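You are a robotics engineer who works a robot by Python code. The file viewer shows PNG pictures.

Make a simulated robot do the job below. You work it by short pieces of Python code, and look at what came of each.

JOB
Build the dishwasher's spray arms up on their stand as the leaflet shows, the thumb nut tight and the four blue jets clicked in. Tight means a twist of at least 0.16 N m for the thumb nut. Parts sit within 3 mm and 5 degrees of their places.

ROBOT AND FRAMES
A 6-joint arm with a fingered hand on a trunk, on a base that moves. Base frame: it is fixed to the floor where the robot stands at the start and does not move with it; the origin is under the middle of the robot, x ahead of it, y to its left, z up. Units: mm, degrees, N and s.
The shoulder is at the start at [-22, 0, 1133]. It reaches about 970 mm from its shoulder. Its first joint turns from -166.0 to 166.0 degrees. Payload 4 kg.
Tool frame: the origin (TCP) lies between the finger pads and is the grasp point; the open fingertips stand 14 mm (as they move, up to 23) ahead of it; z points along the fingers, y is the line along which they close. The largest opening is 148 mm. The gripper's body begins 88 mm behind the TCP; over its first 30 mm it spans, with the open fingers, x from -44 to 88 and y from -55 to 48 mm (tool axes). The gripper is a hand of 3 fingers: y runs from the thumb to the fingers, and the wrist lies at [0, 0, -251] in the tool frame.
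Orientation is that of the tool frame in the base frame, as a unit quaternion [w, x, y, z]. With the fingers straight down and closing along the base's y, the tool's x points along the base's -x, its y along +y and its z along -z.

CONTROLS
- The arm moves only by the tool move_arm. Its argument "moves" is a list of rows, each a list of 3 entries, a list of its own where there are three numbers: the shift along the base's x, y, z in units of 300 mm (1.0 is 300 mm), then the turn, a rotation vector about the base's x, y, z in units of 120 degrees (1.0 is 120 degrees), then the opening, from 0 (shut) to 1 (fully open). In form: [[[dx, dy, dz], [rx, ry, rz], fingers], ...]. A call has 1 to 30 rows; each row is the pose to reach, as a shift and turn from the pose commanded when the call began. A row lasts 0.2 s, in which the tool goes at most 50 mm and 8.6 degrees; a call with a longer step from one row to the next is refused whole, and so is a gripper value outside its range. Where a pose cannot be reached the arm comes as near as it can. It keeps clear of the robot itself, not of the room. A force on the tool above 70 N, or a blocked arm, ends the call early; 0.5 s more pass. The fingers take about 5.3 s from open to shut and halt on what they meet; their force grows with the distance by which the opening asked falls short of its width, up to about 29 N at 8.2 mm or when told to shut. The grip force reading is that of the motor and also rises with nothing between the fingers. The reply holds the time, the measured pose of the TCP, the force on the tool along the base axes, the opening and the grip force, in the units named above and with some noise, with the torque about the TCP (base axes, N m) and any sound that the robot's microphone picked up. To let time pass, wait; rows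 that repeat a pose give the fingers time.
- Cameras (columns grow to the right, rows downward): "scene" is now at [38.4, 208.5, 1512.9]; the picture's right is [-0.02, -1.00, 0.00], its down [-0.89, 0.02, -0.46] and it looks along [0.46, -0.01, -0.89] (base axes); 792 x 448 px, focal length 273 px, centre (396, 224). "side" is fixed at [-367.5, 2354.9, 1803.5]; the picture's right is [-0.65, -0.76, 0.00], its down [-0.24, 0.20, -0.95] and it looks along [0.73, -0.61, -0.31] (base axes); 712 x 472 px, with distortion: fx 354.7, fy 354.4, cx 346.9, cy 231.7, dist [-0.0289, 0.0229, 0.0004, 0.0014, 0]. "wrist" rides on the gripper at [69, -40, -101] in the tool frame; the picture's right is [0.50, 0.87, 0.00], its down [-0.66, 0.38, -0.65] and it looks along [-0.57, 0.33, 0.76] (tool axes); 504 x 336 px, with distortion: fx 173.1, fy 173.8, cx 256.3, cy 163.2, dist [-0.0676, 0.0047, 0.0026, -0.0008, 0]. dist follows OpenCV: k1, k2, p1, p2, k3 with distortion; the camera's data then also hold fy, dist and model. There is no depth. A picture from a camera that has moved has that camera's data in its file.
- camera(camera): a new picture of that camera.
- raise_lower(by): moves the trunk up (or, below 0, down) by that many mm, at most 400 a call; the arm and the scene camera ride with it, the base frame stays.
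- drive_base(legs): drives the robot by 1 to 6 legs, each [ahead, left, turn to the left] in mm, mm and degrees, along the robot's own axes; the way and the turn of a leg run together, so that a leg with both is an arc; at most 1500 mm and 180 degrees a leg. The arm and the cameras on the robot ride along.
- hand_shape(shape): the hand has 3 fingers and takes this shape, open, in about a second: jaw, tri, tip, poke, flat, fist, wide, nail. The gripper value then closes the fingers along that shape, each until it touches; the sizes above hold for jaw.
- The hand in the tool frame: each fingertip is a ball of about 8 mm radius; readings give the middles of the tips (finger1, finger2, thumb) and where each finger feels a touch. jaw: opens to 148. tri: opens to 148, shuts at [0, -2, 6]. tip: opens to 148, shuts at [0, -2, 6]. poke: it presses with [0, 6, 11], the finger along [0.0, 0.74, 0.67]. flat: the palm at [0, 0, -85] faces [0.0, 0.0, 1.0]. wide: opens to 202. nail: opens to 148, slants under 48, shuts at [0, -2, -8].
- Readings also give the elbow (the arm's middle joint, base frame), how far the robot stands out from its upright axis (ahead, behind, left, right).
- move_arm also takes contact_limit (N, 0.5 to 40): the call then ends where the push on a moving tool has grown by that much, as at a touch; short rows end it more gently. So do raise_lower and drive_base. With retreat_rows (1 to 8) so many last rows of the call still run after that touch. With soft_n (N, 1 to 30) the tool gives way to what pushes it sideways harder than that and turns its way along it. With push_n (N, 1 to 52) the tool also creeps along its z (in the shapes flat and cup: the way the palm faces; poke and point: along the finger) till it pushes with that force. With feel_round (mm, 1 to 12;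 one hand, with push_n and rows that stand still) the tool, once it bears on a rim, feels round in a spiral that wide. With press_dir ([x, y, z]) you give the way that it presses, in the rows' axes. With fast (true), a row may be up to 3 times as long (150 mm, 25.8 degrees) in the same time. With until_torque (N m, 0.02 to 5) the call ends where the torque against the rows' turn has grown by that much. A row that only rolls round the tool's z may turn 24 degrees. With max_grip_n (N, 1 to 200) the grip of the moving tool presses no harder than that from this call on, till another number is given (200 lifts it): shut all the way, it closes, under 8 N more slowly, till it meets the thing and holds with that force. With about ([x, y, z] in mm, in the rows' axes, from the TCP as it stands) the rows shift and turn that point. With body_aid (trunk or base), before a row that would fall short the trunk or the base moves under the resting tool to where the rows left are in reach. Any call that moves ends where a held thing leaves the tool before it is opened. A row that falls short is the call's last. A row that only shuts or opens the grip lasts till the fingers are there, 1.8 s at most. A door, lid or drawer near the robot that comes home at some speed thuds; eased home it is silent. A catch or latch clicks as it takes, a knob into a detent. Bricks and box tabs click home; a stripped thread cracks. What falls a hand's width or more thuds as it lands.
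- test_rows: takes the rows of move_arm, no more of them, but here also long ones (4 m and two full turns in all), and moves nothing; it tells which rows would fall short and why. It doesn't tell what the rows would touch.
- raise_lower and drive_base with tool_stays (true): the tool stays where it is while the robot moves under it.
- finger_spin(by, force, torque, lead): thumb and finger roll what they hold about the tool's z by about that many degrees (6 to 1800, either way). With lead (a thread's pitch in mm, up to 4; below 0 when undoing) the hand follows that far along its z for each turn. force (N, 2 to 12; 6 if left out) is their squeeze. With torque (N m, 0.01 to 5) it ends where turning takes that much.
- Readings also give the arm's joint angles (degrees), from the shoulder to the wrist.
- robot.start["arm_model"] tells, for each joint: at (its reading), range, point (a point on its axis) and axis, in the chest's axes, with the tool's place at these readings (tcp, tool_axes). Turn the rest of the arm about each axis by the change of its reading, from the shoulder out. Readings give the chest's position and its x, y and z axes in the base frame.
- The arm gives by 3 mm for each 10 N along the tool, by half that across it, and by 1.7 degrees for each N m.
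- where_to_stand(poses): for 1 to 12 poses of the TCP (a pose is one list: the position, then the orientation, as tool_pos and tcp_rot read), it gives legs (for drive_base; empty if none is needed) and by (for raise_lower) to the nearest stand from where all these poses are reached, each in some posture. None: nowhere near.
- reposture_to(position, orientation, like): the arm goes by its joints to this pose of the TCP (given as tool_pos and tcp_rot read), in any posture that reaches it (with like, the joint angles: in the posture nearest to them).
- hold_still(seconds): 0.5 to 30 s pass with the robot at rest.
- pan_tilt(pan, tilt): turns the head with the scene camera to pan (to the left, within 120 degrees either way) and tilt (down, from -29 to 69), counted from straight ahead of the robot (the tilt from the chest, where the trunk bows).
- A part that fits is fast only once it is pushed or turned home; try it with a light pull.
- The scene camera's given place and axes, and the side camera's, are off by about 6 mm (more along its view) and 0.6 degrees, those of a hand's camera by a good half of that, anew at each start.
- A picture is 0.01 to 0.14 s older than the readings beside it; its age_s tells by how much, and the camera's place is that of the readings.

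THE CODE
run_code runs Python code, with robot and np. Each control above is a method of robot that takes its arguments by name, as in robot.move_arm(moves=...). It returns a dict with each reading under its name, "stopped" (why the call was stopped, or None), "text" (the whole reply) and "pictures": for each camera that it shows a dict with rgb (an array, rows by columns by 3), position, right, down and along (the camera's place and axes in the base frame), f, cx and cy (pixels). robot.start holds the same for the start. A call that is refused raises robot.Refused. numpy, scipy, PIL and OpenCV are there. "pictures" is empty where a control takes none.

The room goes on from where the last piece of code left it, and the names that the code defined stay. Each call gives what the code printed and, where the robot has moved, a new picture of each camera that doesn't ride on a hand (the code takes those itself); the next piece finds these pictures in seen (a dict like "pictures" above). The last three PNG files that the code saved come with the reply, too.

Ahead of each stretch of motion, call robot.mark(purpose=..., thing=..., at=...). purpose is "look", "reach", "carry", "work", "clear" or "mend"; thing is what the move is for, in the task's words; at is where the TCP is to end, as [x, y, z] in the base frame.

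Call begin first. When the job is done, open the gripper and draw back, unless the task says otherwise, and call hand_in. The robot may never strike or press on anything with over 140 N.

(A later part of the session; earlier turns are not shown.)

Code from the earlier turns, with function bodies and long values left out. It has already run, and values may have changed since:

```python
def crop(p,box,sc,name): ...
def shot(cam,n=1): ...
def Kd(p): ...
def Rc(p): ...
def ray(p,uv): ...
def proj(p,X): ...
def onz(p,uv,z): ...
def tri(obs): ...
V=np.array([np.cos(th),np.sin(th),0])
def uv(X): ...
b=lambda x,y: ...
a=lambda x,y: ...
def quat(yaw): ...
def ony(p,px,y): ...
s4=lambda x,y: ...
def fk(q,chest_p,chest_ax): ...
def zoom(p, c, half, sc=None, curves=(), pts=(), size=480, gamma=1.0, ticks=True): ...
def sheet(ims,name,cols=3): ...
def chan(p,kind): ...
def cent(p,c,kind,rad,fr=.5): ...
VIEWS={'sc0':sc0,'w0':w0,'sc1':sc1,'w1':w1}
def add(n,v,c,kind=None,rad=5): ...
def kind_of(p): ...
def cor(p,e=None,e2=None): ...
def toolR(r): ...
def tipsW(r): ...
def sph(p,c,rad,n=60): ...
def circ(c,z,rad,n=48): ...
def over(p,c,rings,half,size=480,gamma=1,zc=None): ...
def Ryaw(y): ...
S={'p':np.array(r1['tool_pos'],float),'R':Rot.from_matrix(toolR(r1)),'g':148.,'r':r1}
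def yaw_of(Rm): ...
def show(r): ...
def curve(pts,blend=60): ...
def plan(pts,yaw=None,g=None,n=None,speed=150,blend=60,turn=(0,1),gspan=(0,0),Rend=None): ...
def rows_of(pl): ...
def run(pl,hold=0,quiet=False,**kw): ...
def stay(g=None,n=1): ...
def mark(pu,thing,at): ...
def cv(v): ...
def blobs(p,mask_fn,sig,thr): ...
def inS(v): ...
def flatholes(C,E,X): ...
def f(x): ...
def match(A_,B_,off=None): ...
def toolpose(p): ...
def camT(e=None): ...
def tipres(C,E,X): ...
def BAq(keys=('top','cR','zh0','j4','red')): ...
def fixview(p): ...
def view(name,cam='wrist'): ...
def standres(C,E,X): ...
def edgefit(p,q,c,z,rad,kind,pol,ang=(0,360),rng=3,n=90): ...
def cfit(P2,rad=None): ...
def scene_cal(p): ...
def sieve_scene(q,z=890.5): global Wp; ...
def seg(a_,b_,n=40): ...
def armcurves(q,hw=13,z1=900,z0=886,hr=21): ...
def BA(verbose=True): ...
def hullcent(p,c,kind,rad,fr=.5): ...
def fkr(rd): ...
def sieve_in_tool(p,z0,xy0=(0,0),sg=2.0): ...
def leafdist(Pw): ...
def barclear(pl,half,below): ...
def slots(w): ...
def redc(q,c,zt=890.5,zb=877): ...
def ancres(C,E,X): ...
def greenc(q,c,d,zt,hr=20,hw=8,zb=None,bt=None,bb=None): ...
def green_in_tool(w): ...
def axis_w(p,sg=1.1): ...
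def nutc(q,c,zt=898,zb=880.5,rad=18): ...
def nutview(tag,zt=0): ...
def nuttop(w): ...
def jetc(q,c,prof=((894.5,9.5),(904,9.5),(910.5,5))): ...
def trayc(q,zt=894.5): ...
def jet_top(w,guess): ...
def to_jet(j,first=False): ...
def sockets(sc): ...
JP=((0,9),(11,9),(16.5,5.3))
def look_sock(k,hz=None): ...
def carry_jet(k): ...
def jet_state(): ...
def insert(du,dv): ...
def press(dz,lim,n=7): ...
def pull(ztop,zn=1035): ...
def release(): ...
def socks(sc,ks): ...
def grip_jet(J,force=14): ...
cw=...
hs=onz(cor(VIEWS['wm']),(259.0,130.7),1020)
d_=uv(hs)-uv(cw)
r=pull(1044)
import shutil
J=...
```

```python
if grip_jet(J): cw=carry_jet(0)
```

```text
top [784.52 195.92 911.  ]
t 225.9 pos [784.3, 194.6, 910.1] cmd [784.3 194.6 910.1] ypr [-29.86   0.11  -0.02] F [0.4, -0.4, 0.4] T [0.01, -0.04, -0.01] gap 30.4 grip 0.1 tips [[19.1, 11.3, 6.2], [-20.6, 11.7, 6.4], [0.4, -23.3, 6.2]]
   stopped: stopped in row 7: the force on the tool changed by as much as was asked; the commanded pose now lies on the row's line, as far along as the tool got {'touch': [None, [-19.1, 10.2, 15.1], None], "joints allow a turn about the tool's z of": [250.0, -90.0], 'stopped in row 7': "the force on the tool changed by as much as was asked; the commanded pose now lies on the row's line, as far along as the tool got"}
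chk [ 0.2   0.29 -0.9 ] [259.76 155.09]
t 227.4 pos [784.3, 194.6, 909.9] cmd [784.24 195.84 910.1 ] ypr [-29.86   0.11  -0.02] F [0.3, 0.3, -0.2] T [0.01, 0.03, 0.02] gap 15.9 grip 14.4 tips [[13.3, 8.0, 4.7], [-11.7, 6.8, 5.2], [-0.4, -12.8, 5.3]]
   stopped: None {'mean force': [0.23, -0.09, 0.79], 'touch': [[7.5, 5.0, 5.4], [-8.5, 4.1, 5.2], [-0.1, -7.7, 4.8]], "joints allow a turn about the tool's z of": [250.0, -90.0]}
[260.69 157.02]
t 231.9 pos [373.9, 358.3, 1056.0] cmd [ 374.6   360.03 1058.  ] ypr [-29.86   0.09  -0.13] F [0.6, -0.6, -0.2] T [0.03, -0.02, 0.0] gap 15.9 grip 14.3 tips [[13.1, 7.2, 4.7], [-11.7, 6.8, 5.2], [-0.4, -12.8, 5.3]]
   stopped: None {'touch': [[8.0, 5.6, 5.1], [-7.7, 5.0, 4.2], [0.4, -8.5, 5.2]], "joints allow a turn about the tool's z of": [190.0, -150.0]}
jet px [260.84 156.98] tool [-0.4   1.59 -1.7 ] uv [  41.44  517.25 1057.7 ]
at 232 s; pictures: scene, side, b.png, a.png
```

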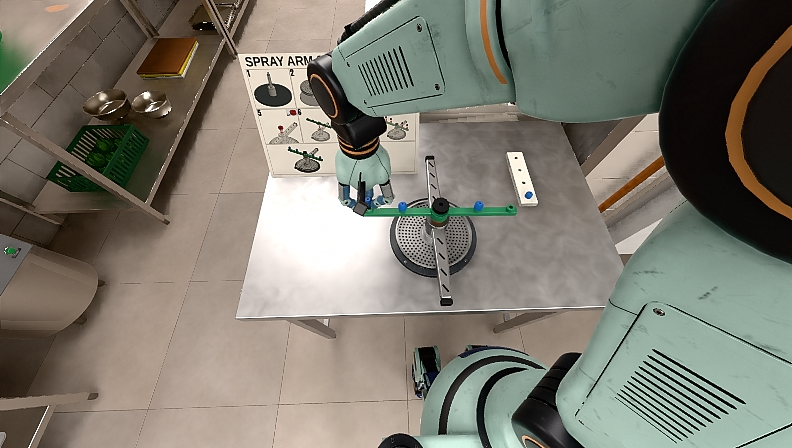

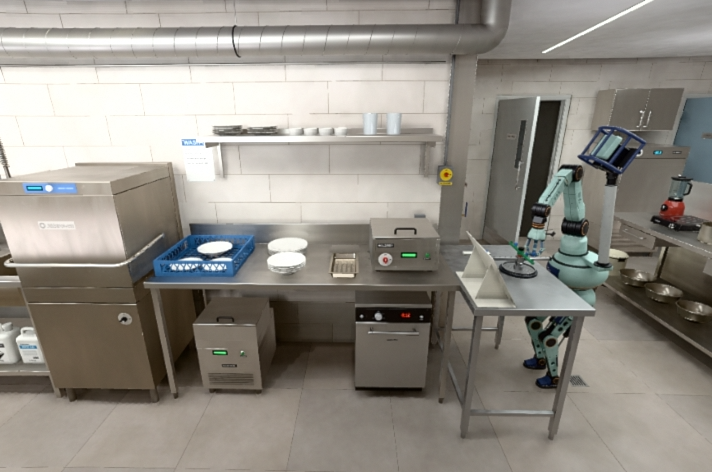

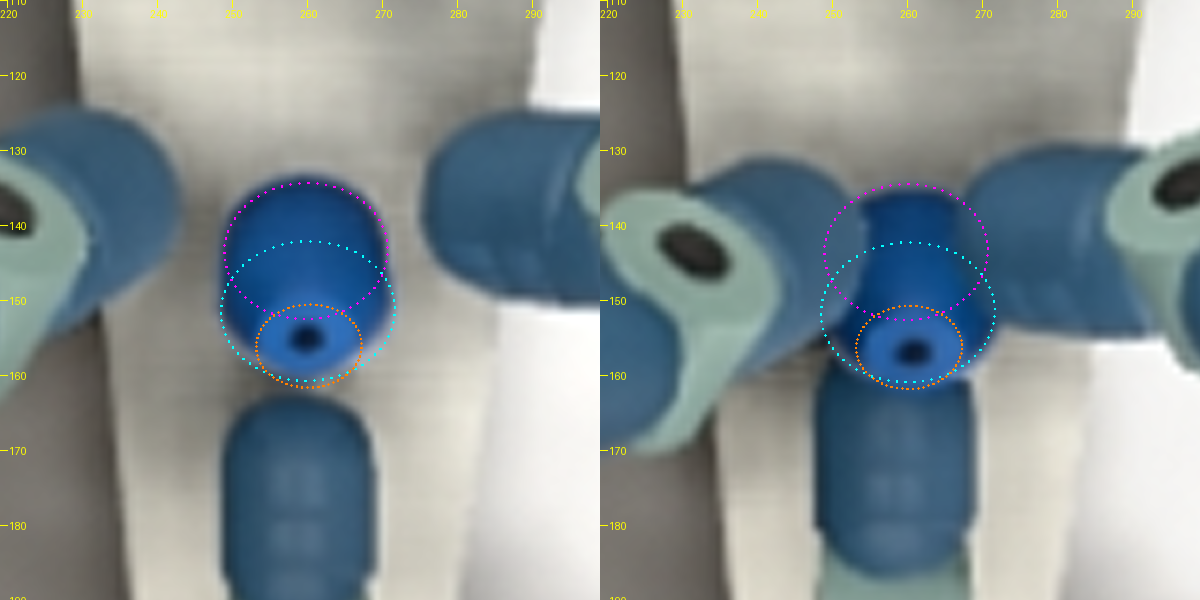

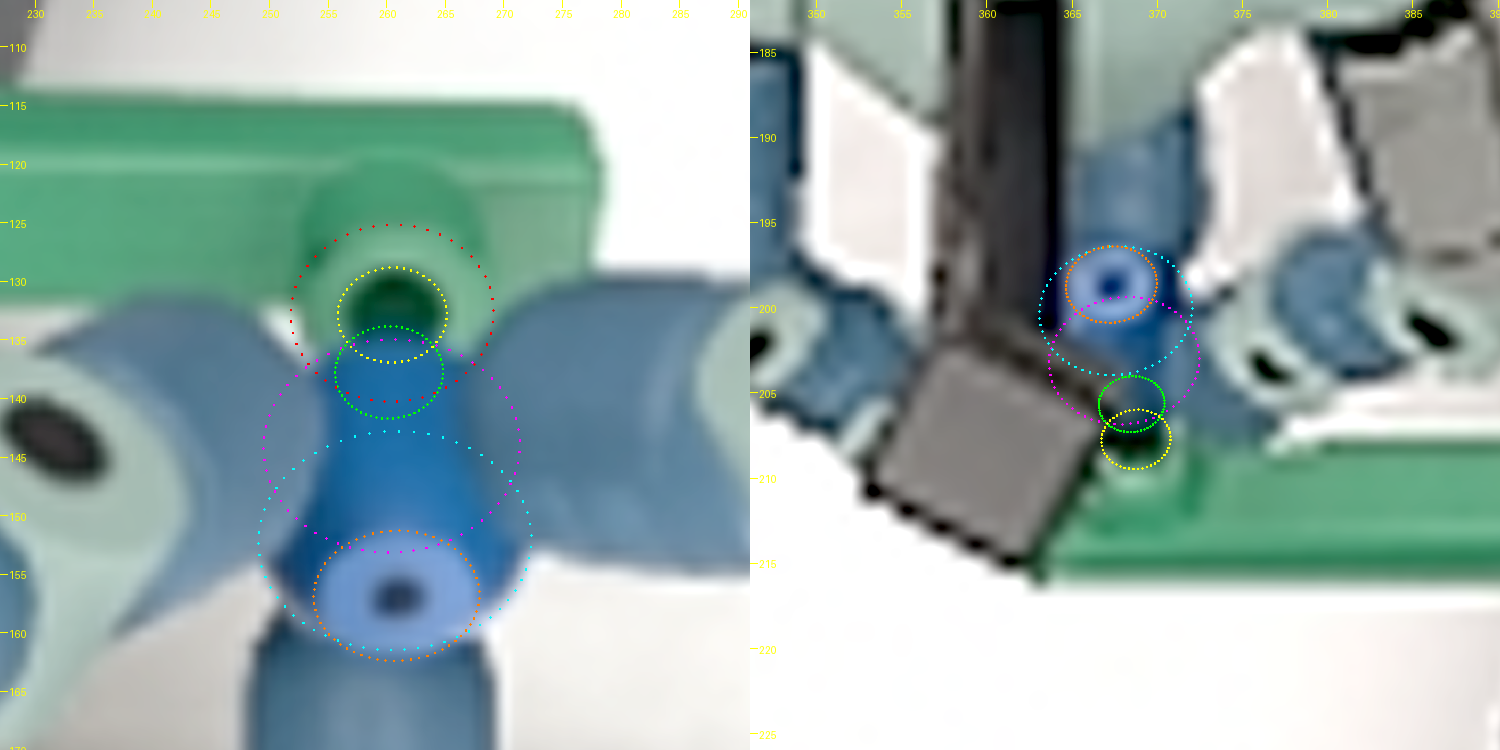

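```python
hs=onz(cor(VIEWS['wm']),(260.5,132.7),1020); d_=uv(hs)-uv(cw); print(d_)
insert(d_[0],d_[1]-.1)
if S['r']['tool_pos'][2]<1037.5:
    shutil.copy('a.png','b.png'); r=press(12,13,n=10); jet_state()
```

```text
[ -0.52   1.52 -37.7 ]
t 234.2 pos [373.5, 359.1, 1034.5] cmd [ 375.16  361.44 1034.  ] ypr [-29.86   0.11  -0.02] F [0.1, 0.2, -0.2] T [-0.01, -0.02, -0.02] gap 15.5 grip 13.5 tips [[13.2, 7.9, 5.1], [-11.7, 6.8, 5.2], [-0.4, -12.8, 5.3]]
   stopped: None {'touch': [[7.7, 6.6, 5.2], [-7.7, 4.3, 5.2], [0.5, -8.0, 4.7]], "joints allow a turn about the tool's z of": [190.0, -150.0]}
jet px [260.81 156.95]
t 236.5 pos [373.1, 360.4, 1023.9] cmd [ 375.16  361.44 1022.  ] ypr [-29.86   0.13   0.09] F [-2.7, 2.5, 9.4] T [0.02, 0.01, 0.01] gap 15.4 grip 14.1 tips [[13.2, 7.9, 5.1], [-11.7, 6.8, 5.2], [0.2, -11.6, 3.6]]
   stopped: None {'touch': [[8.1, 5.3, 5.9], [-7.5, 5.1, 4.8], [-0.1, -7.5, 4.9]], "joints allow a turn about the tool's z of": [190.0, -150.0], 'heard': 'snap'}
jet px [262.05 157.65]
at 236 s; pictures: scene, side, b.png, a.png
```

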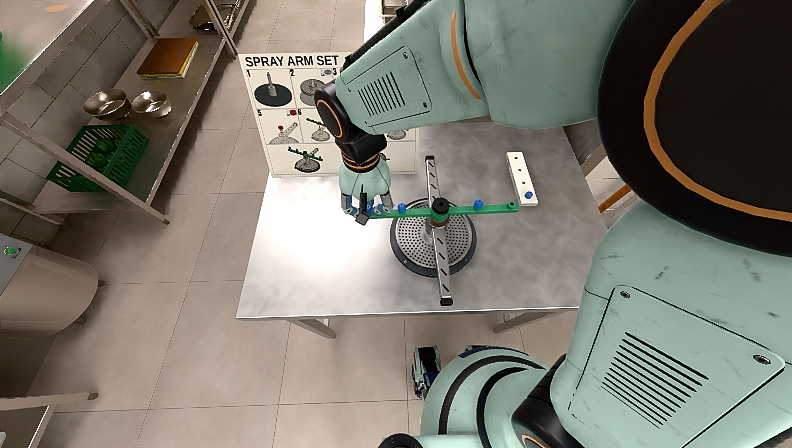

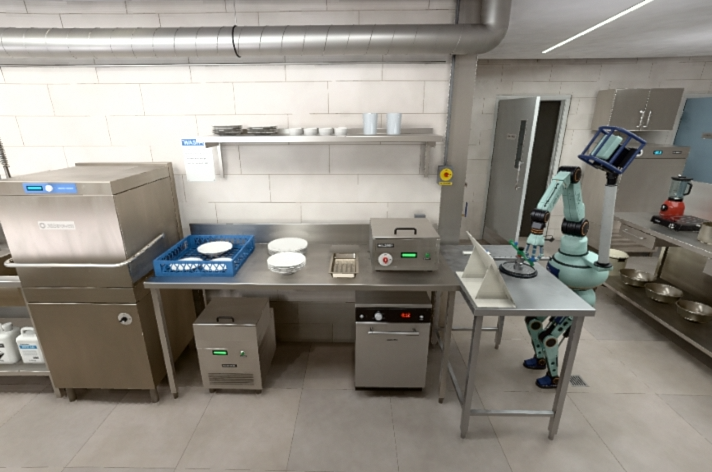

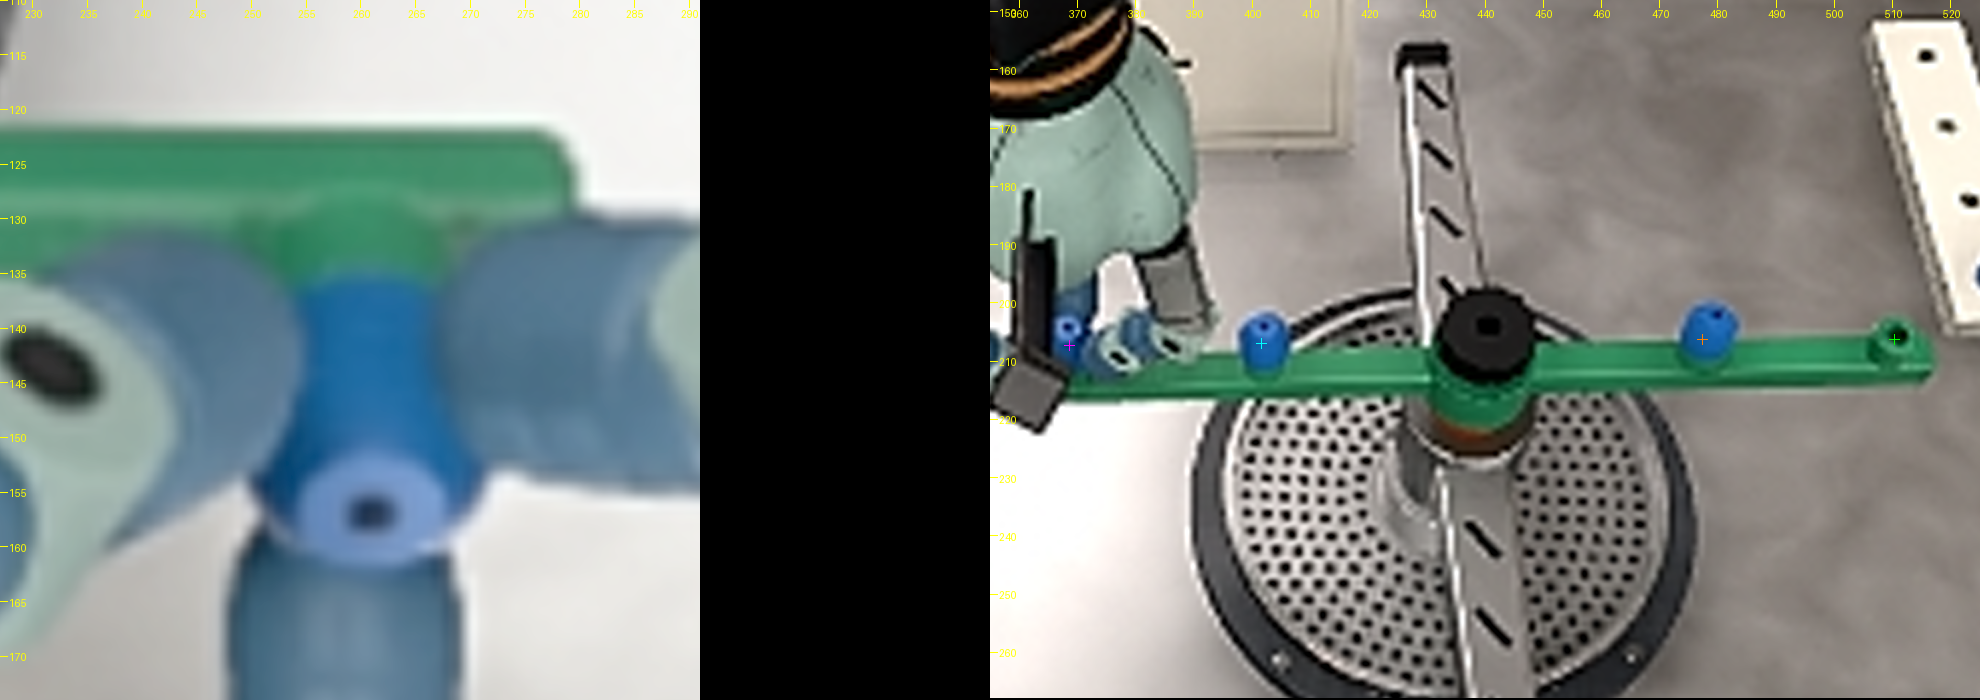

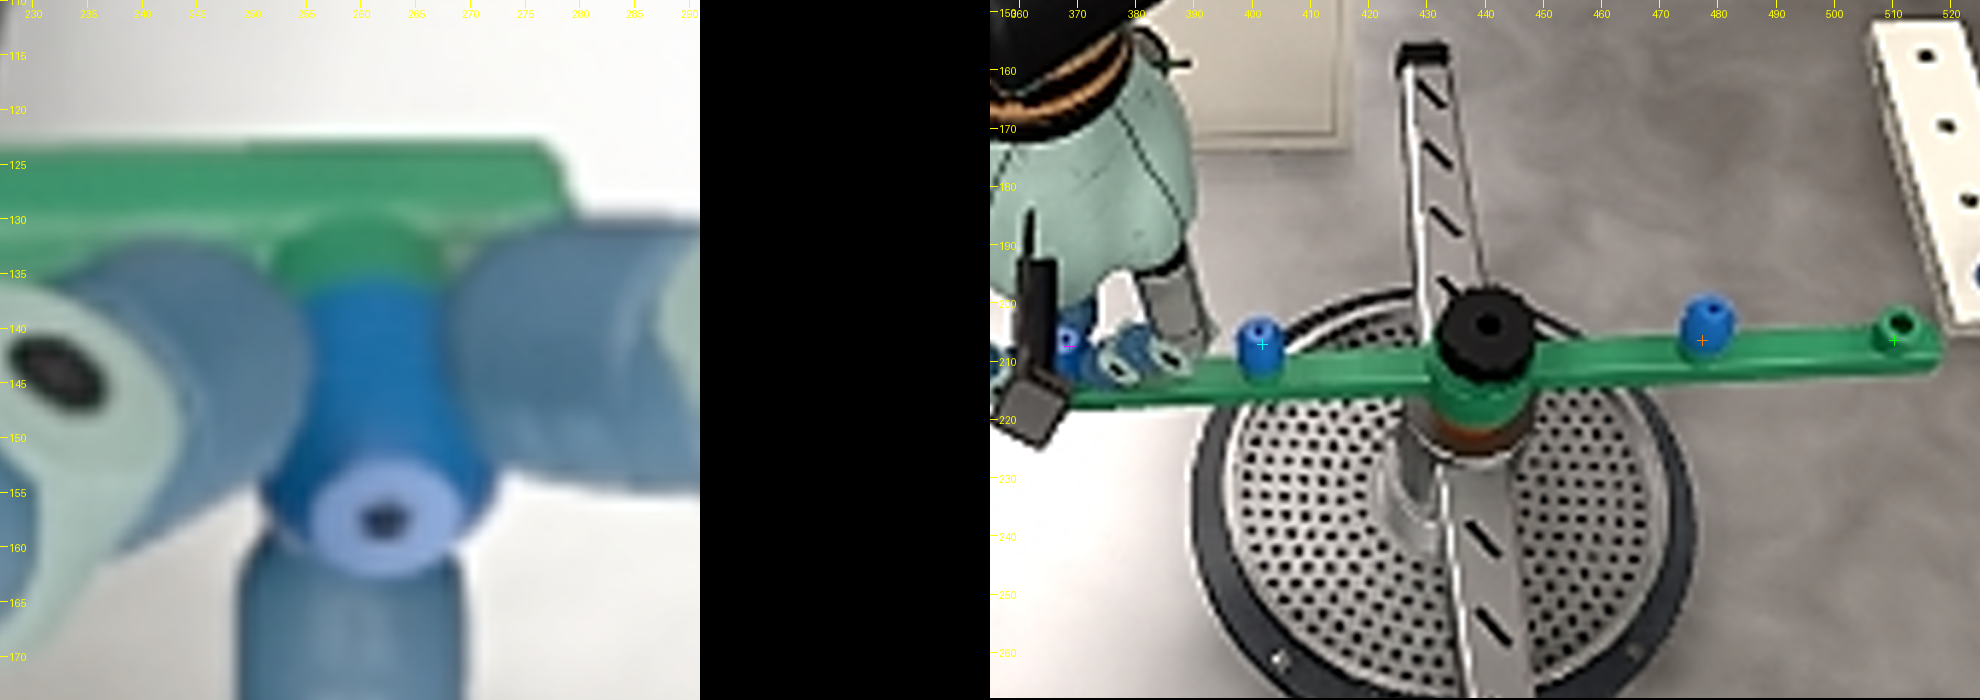

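```python
def pull_outer(dv):
    p0=S['p']+dv*V; mark('work','blue jet',np.r_[p0[:2],1043])
    run(plan([np.r_[p0[:2],1037]],n=3))
    r=run([(np.r_[p0[:2],1037+1.4*(i+1)],np.zeros(3),0) for i in range(8)],hold=2,contact_limit=3.2)
    if r['stopped']: S['p']=np.r_[p0[:2],S['p'][2]]; S['R']=Ryaw(-30)
    jet_state(); shutil.copy('a.png','b.png')
    ok=bool(r['stopped']) and 'heard' not in r and r['tool_pos'][2]<1046
    if ok: run(plan([np.r_[p0[:2],1035]],n=3))
    return ok
if pull_outer(-2):
    release(); J=to_jet('j4'); socks(VIEWS['scj'],(3,))
```

```text
t 237.3 pos [372.9, 357.4, 1036.7] cmd [ 373.83  359.94 1037.  ] ypr [-29.86   0.11  -0.02] F [-0.6, 0.8, -0.7] T [-0.02, 0.04, 0.04] gap 15.5 grip 13.8 tips [[13.2, 7.9, 5.1], [-11.7, 6.8, 5.2], [-1.1, -12.3, 4.7]]
   stopped: None {'touch': [[7.6, 6.1, 4.9], [-7.1, 4.9, 4.5], [-0.4, -6.8, 4.5]], "joints allow a turn about the tool's z of": [190.0, -150.0]}
t 239.0 pos [374.0, 357.1, 1040.9] cmd [ 374.   357.1 1040.9] ypr [-29.86   0.23  -0.04] F [0.2, -0.2, -0.5] T [0.04, -0.01, 0.03] gap 15.2 grip 14.1 tips [[12.9, 6.8, 4.6], [-13.4, 6.9, 4.4], [-1.1, -12.3, 4.7]]
   stopped: stopped in row 6: the force on the tool changed by as much as was asked; the commanded pose now lies on the row's line, as far along as the tool got {'touch': [[8.1, 5.4, 5.5], [-7.9, 4.5, 5.1], [-0.3, -7.3, 5.0]], "joints allow a turn about the tool's z of": [190.0, -150.0], 'stopped in row 6': "the force on the tool changed by as much as was asked; the commanded pose now lies on the row's line, as far along as the tool got"}
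jet px [259.65 156.67]
t 239.9 pos [373.6, 359.7, 1035.6] cmd [ 373.83  359.94 1035.  ] ypr [-29.86   0.11  -0.02] F [-0.5, 0.5, 0.7] T [0.01, 0.03, 0.01] gap 15.2 grip 13.4 tips [[12.9, 6.8, 4.6], [-12.5, 6.9, 4.6], [-1.1, -12.3, 4.7]]
   stopped: None {'touch': [[8.0, 5.1, 5.0], [-7.9, 4.9, 4.6], [-0.2, -7.6, 5.1]], "joints allow a turn about the tool's z of": [190.0, -150.0]}
t 240.9 pos [373.7, 359.6, 1035.6] cmd [ 373.83  359.94 1035.  ] ypr [-29.86   0.11  -0.02] F [0.3, 0.3, 0.0] T [0.01, 0.01, 0.01] gap 32.0 grip 0.1 tips [[19.8, 11.3, 4.9], [-18.9, 9.7, 5.1], [-0.3, -22.8, 5.6]]
   stopped: None {'mean force': [-0.39, 0.16, -0.05], "joints allow a turn about the tool's z of": [190.0, -150.0]}
jet px after release [260.84 155.85]
t 244.5 pos [751.6, 157.3, 934.1] cmd [752.47 159.97 934.  ] ypr [-29.86   0.23  -0.04] F [0.0, 0.4, -0.1] T [-0.02, 0.06, 0.02] gap 32.0 grip 0.1 tips [[20.0, 11.5, 4.8], [-18.9, 9.7, 5.1], [0.4, -22.3, 4.8]]
   stopped: None {"joints allow a turn about the tool's z of": [250.0, -90.0]}
jet [753.   159.25 901.9 ] expected [752.47 159.97 901.83]
3 [ 341.36  514.23 1020.  ]
at 245 s; pictures: scene, side, b.png, a.png
```

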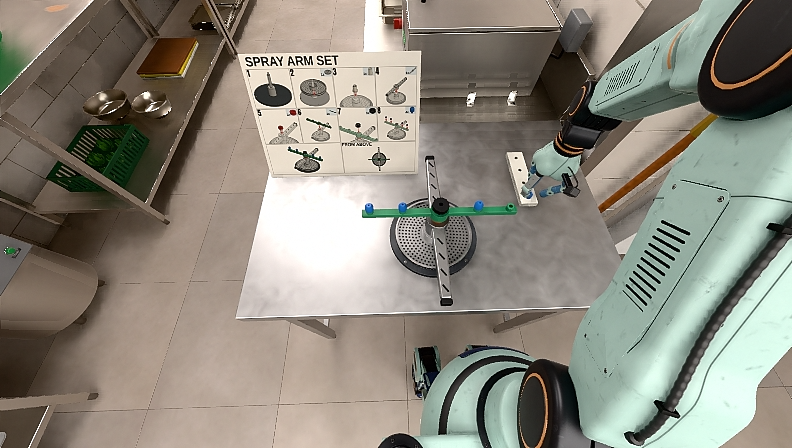

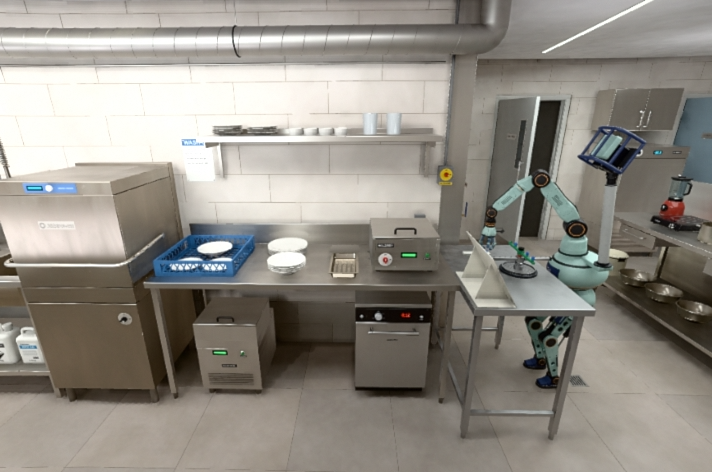

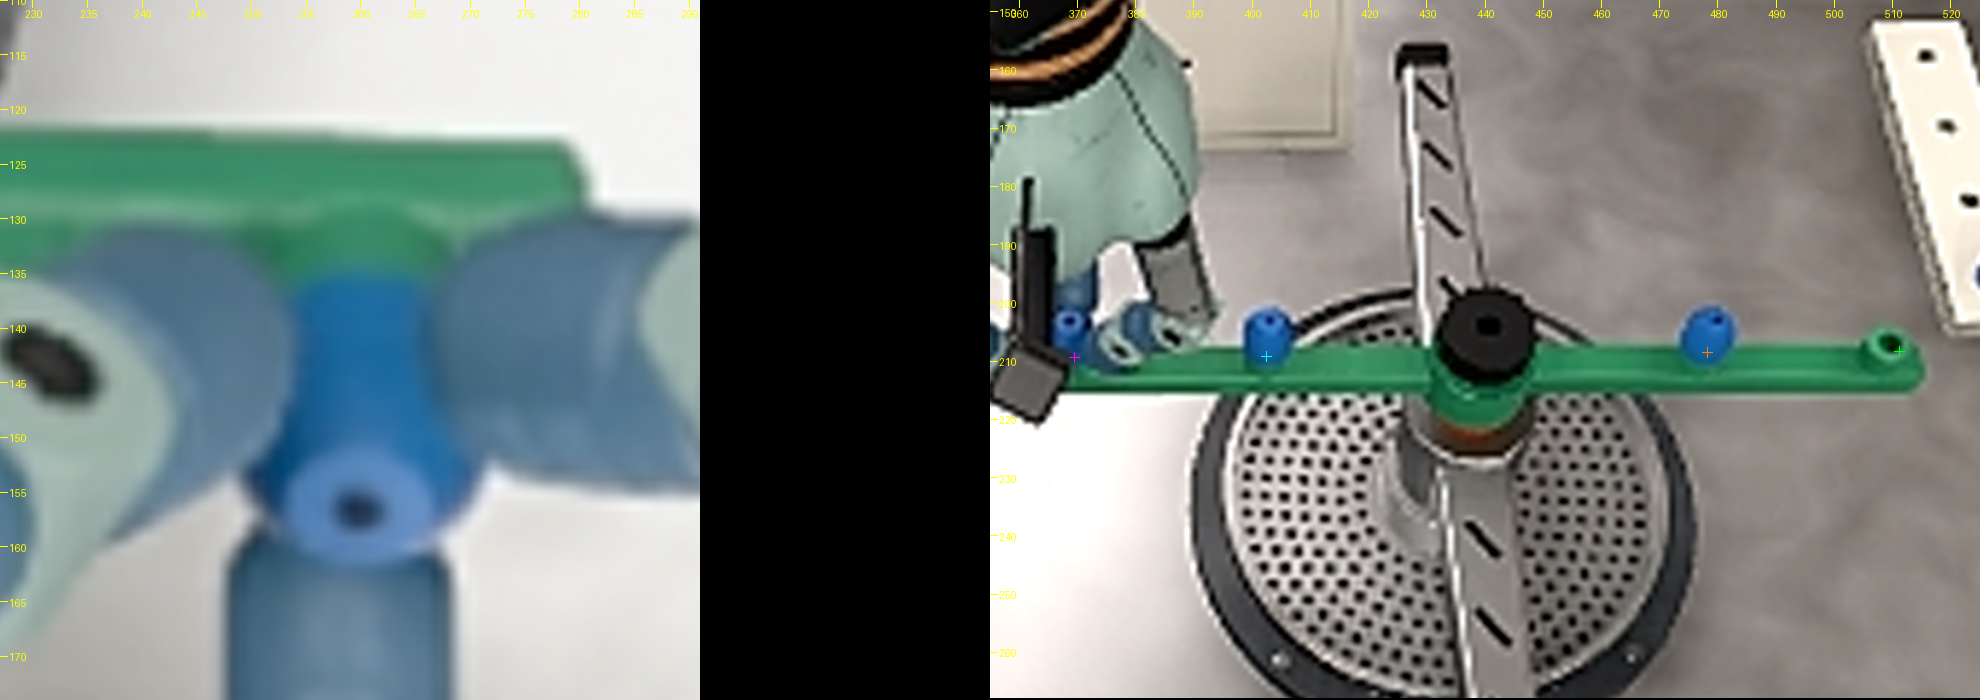

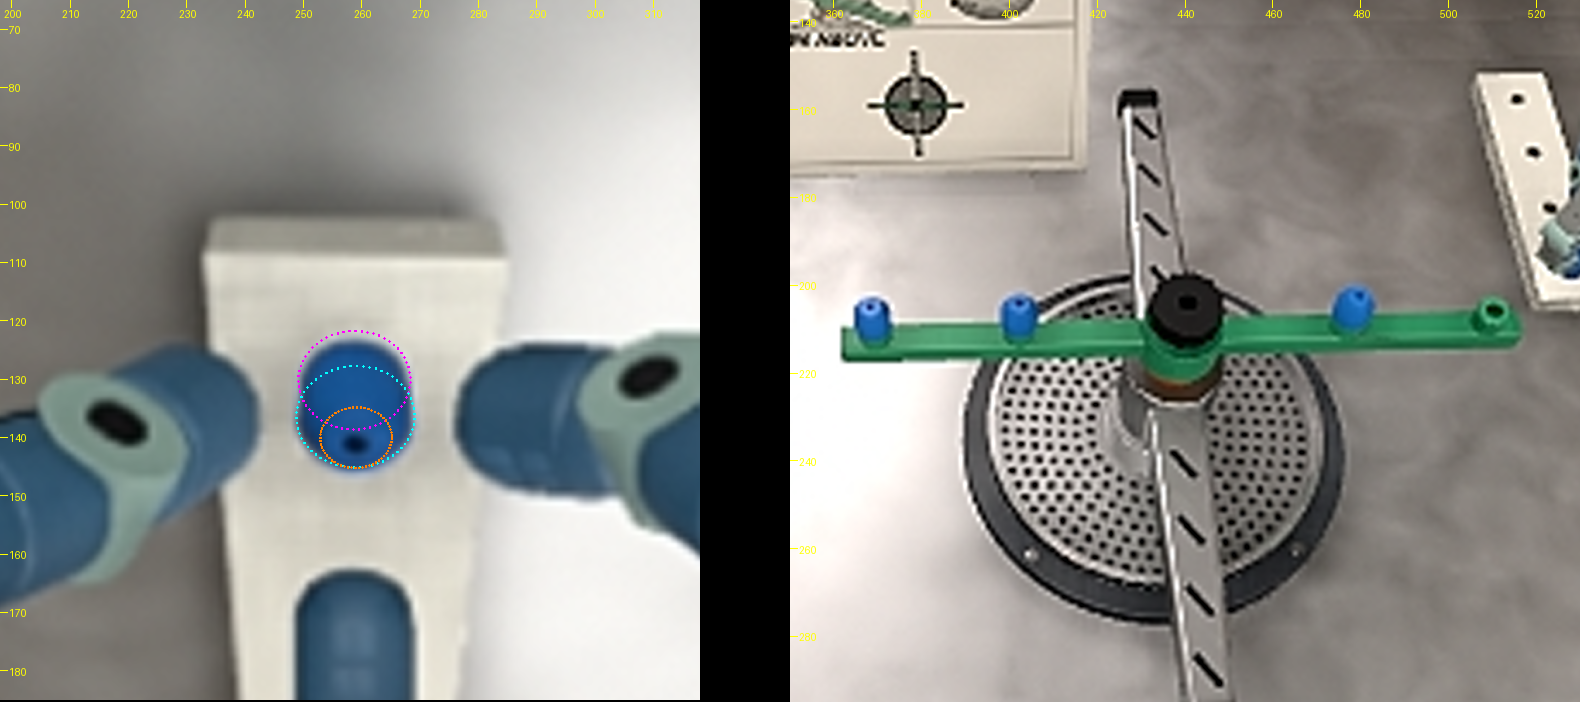

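```python
if grip_jet(J): cw=carry_jet(3)
```

```text
top [753.81 159.9  911.  ]
t 246.6 pos [754.2, 160.9, 909.1] cmd [754.2 160.9 909.1] ypr [-29.86   0.11  -0.02] F [-0.2, -0.4, 0.0] T [0.02, 0.0, 0.02] gap 27.4 grip 7.5 tips [[13.2, 8.0, 2.6], [-12.1, 7.4, 3.2], [0.7, -16.6, 3.7]]
   stopped: stopped in row 7: the force on the tool changed by as much as was asked; the commanded pose now lies on the row's line, as far along as the tool got {'touch': [[7.5, 3.6, 2.9], [-6.8, 3.0, 3.3], [0.0, -10.7, 3.2]], "joints allow a turn about the tool's z of": [250.0, -90.0], 'stopped in row 7': "the force on the tool changed by as much as was asked; the commanded pose now lies on the row's line, as far along as the tool got"}
chk [-0.24 -1.28 -1.9 ] [257.66 155.48]
t 247.2 pos [754.3, 160.9, 909.2] cmd [754.78 162.28 909.1 ] ypr [-29.86   0.11  -0.02] F [0.2, 0.2, 0.5] T [-0.03, 0.0, 0.01] gap 23.8 grip 14.1 tips [[12.3, 7.2, 3.1], [-11.7, 5.8, 2.5], [0.0, -15.5, 4.1]]
   stopped: None {'mean force': [0.16, 0.0, -0.04], 'touch': [[8.6, 3.8, 3.7], [-6.0, 2.5, 3.7], [-0.5, -9.3, 3.7]], "joints allow a turn about the tool's z of": [250.0, -90.0]}
[257.66 155.52]
at 247 s; pictures: scene, side, b.png
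```

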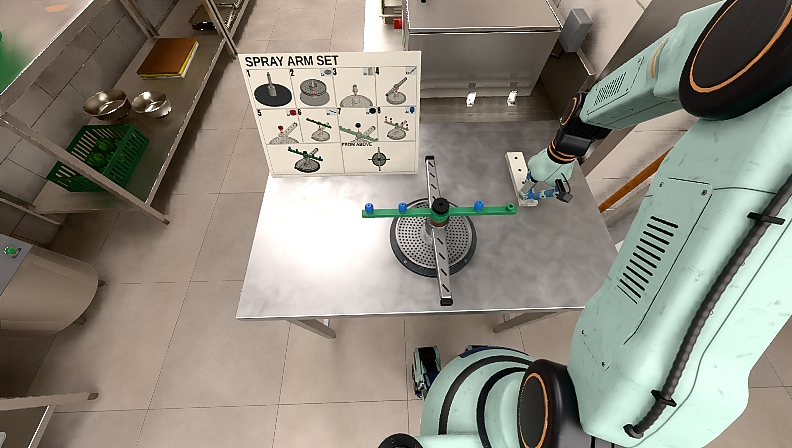

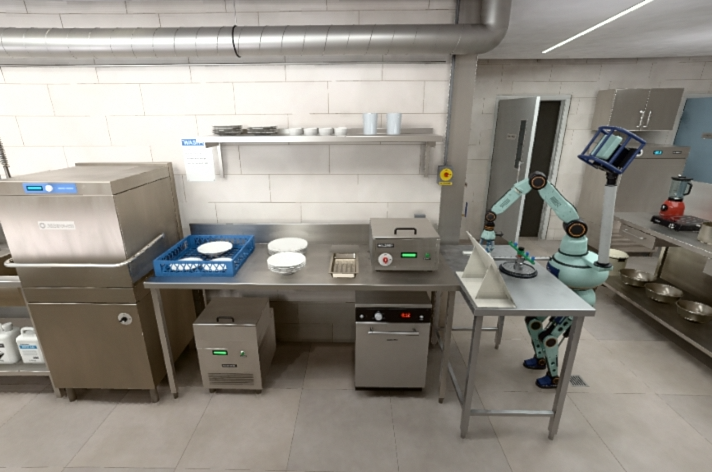

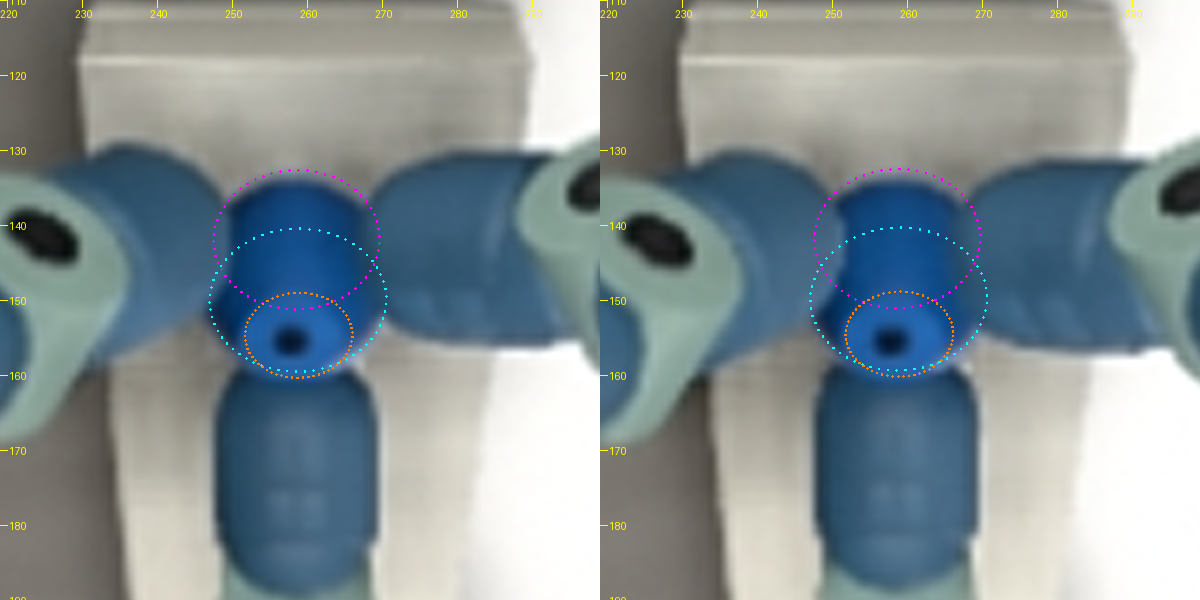

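```python
g1=S['p']+toolR(S['r'])@np.array([-.2,-1.2,0])+[0,0,1.1]
mark('mend','blue jet',g1)
r=run([(S['p'].copy(),np.zeros(3),31),(g1,np.zeros(3),31),(g1,np.zeros(3),31)])
w=view('wk'); print(cent(w,(259,155),'darkG',4))
if min(t[2] for t in r['fingertips'])>4.2:
    r=run(stay(0,2),max_grip_n=14)
wl=view('wl'); print(cent(wl,(259,155),'darkG',4))
sheet([zoom(x,(259,150),40,size=600) for x in (w,wl)],'b.png')
```

```text
t 248.7 pos [755.1, 158.9, 909.9] cmd [755.35 161.21 910.2 ] ypr [-29.86   0.11  -0.02] F [-1.2, -0.7, -0.1] T [-0.02, -0.02, 0.01] gap 29.7 grip 0.0 tips [[19.1, 11.1, 5.1], [-19.0, 10.6, 5.6], [-0.1, -22.7, 6.3]]
   stopped: None {"joints allow a turn about the tool's z of": [250.0, -90.0]}
[259.77 154.02]
t 250.2 pos [755.0, 158.9, 909.8] cmd [755.35 161.21 910.2 ] ypr [-29.86   0.11  -0.02] F [-0.4, -1.1, -0.7] T [-0.01, 0.01, -0.01] gap 14.4 grip 14.1 tips [[13.1, 6.7, 4.5], [-13.1, 8.2, 5.2], [0.2, -12.6, 5.1]]
   stopped: None {'mean force': [0.02, 0.04, -0.06], 'touch': [[7.6, 4.8, 4.1], [-8.2, 6.5, 4.3], [0.5, -7.4, 4.4]], "joints allow a turn about the tool's z of": [250.0, -90.0]}
[260.93 157.32]
at 250 s; pictures: scene, side, b.png
```

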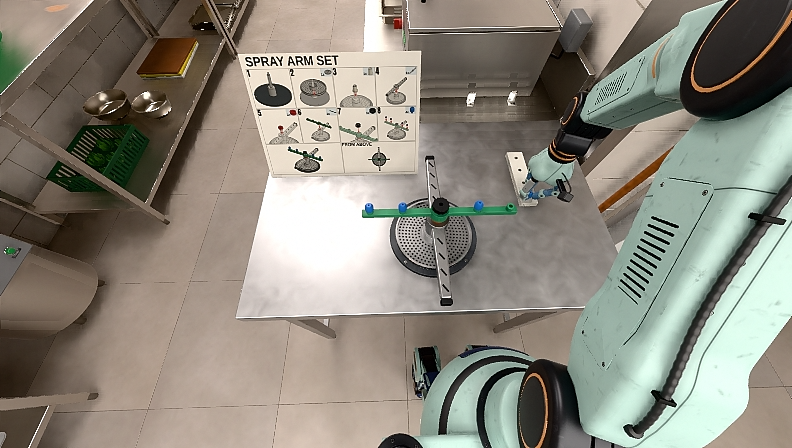

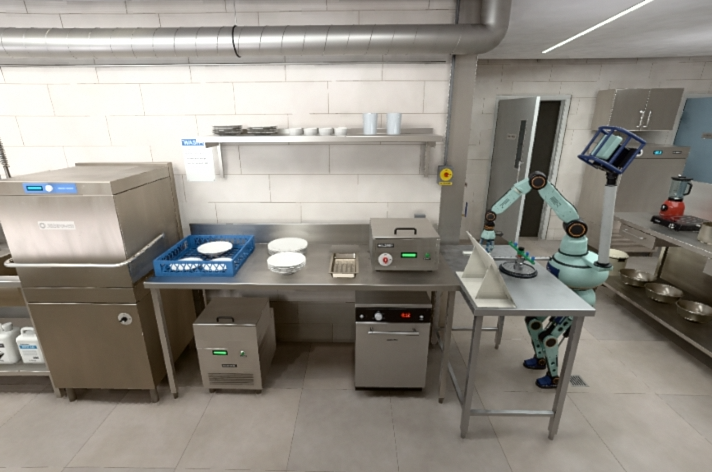

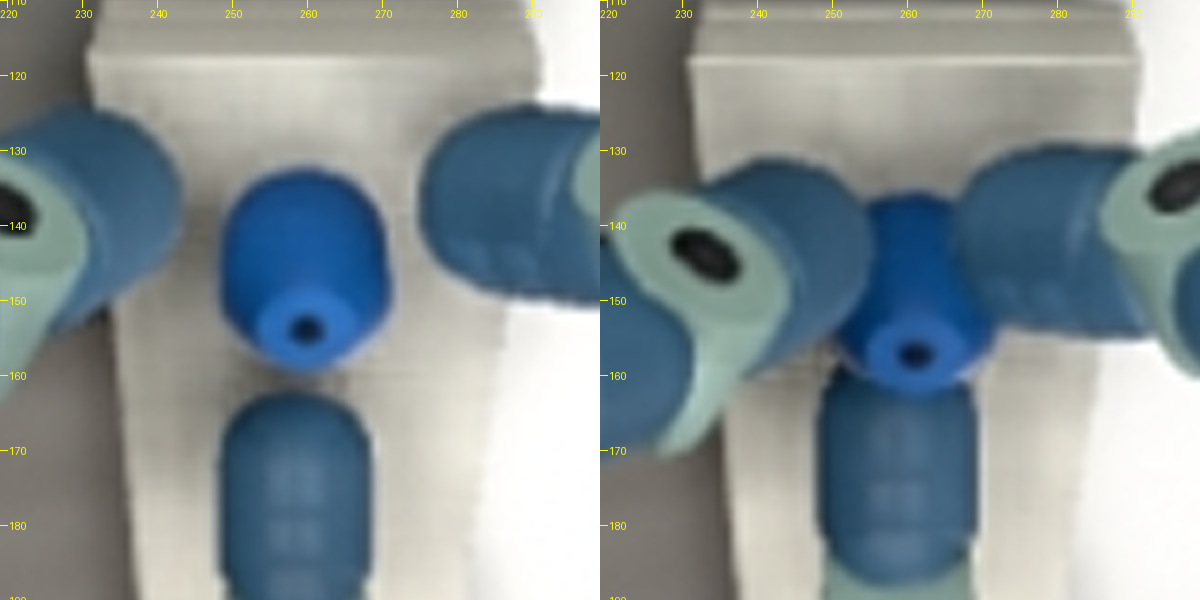

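```python
cw=carry_jet(3)
```

```text
t 252.8 pos [594.1, 155.7, 1058.1] cmd [ 596.37  157.02 1058.  ] ypr [-29.86   0.11  -0.02] F [0.3, -0.4, 0.2] T [-0.01, -0.02, -0.01] gap 14.4 grip 14.4 tips [[13.1, 6.7, 4.5], [-13.1, 6.9, 4.7], [0.2, -12.6, 5.1]]
   stopped: None {'touch': [[8.4, 4.7, 5.2], [-7.7, 5.5, 4.4], [0.0, -7.1, 5.5]], "joints allow a turn about the tool's z of": [240.0, -100.0]}
jet px [260.91 157.33] tool [-0.66  1.81 -1.7 ] uv [ 340.55  511.75 1059.8 ]
at 253 s; pictures: scene, side, a.png
```

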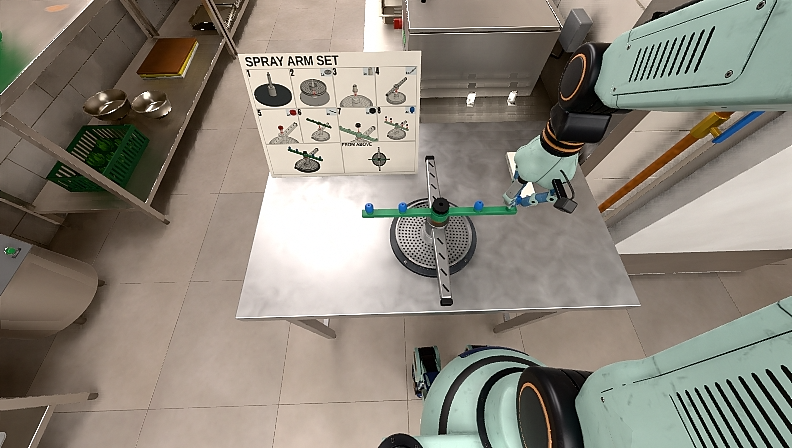

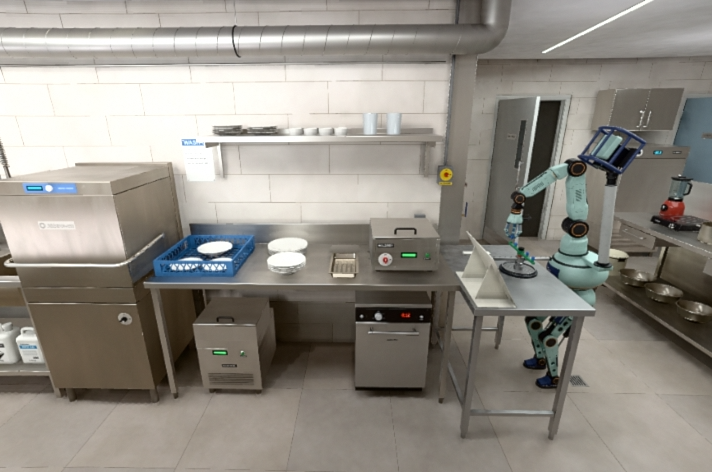

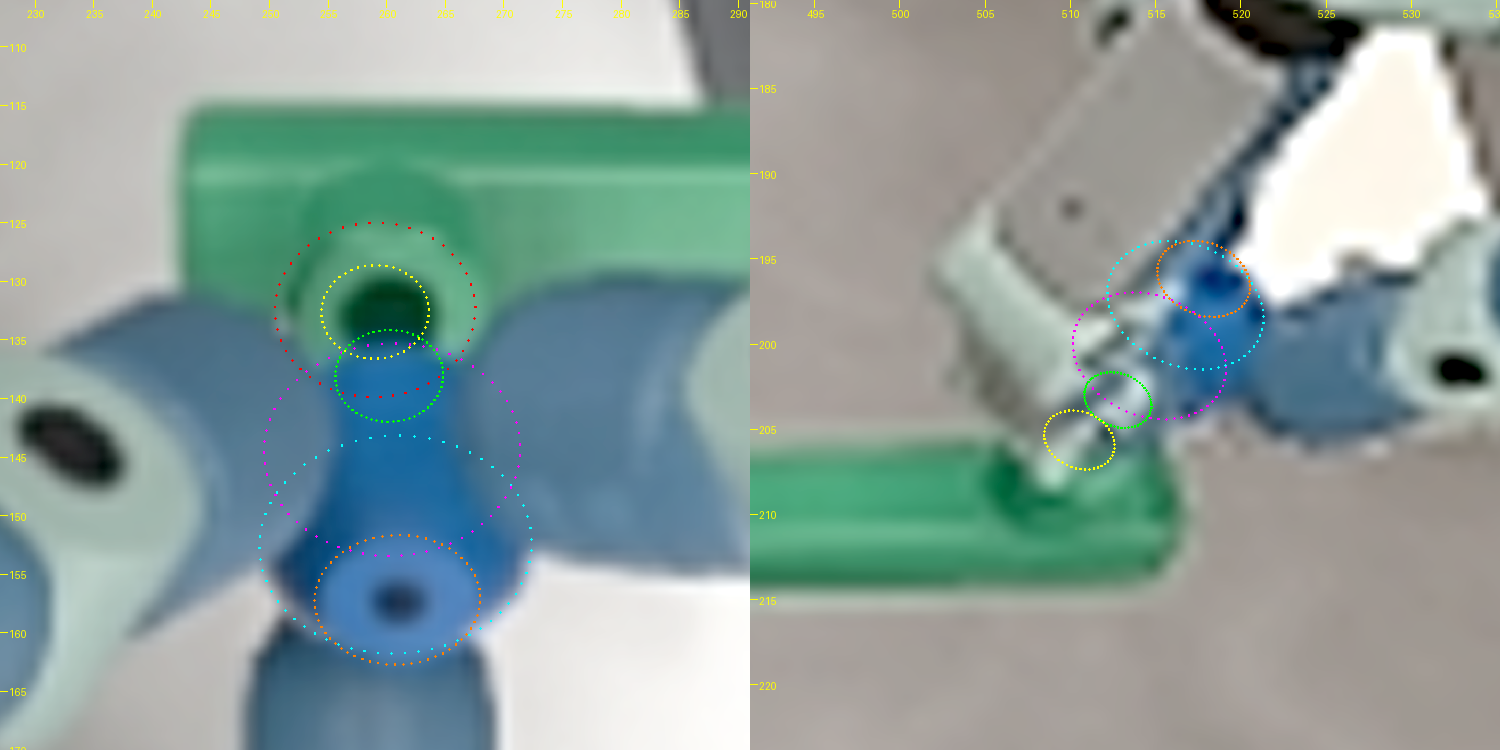

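```python
hs=onz(cor(VIEWS['wm']),(260.1,133.1),1020); d_=uv(hs)-uv(cw); print(d_)
insert(d_[0],d_[1]-.3)
if S['r']['tool_pos'][2]<1037.5:
    shutil.copy('a.png','b.png'); r=press(12,13,n=10); jet_state()
```

```text
[ -0.22   2.92 -39.8 ]
t 255.0 pos [596.3, 157.5, 1034.4] cmd [ 597.94  159.13 1034.  ] ypr [-29.86   0.11  -0.02] F [0.8, -0.3, 0.1] T [0.03, -0.03, -0.02] gap 14.4 grip 9.8 tips [[13.4, 8.4, 5.5], [-13.8, 7.3, 5.0], [0.2, -12.6, 5.1]]
   stopped: None {'touch': [[7.7, 4.8, 4.4], [-8.6, 5.8, 4.8], [-1.1, -7.4, 4.4]], "joints allow a turn about the tool's z of": [240.0, -100.0]}
jet px [260.81 157.26]
t 257.4 pos [597.8, 159.2, 1025.2] cmd [ 597.94  159.13 1022.  ] ypr [-29.86   0.13   0.09] F [0.5, 0.1, 7.7] T [0.03, 0.01, -0.01] gap 15.0 grip 13.9 tips [[12.1, 7.5, 4.7], [-13.4, 7.3, 4.4], [0.2, -12.6, 5.1]]
   stopped: None {'touch': [[8.0, 5.8, 5.4], [-7.2, 6.7, 4.2], [-1.2, -6.4, 5.4]], "joints allow a turn about the tool's z of": [240.0, -100.0], 'heard': 'snap'}
jet px [260.02 157.99]
at 257 s; pictures: scene, side, b.png, a.png
```

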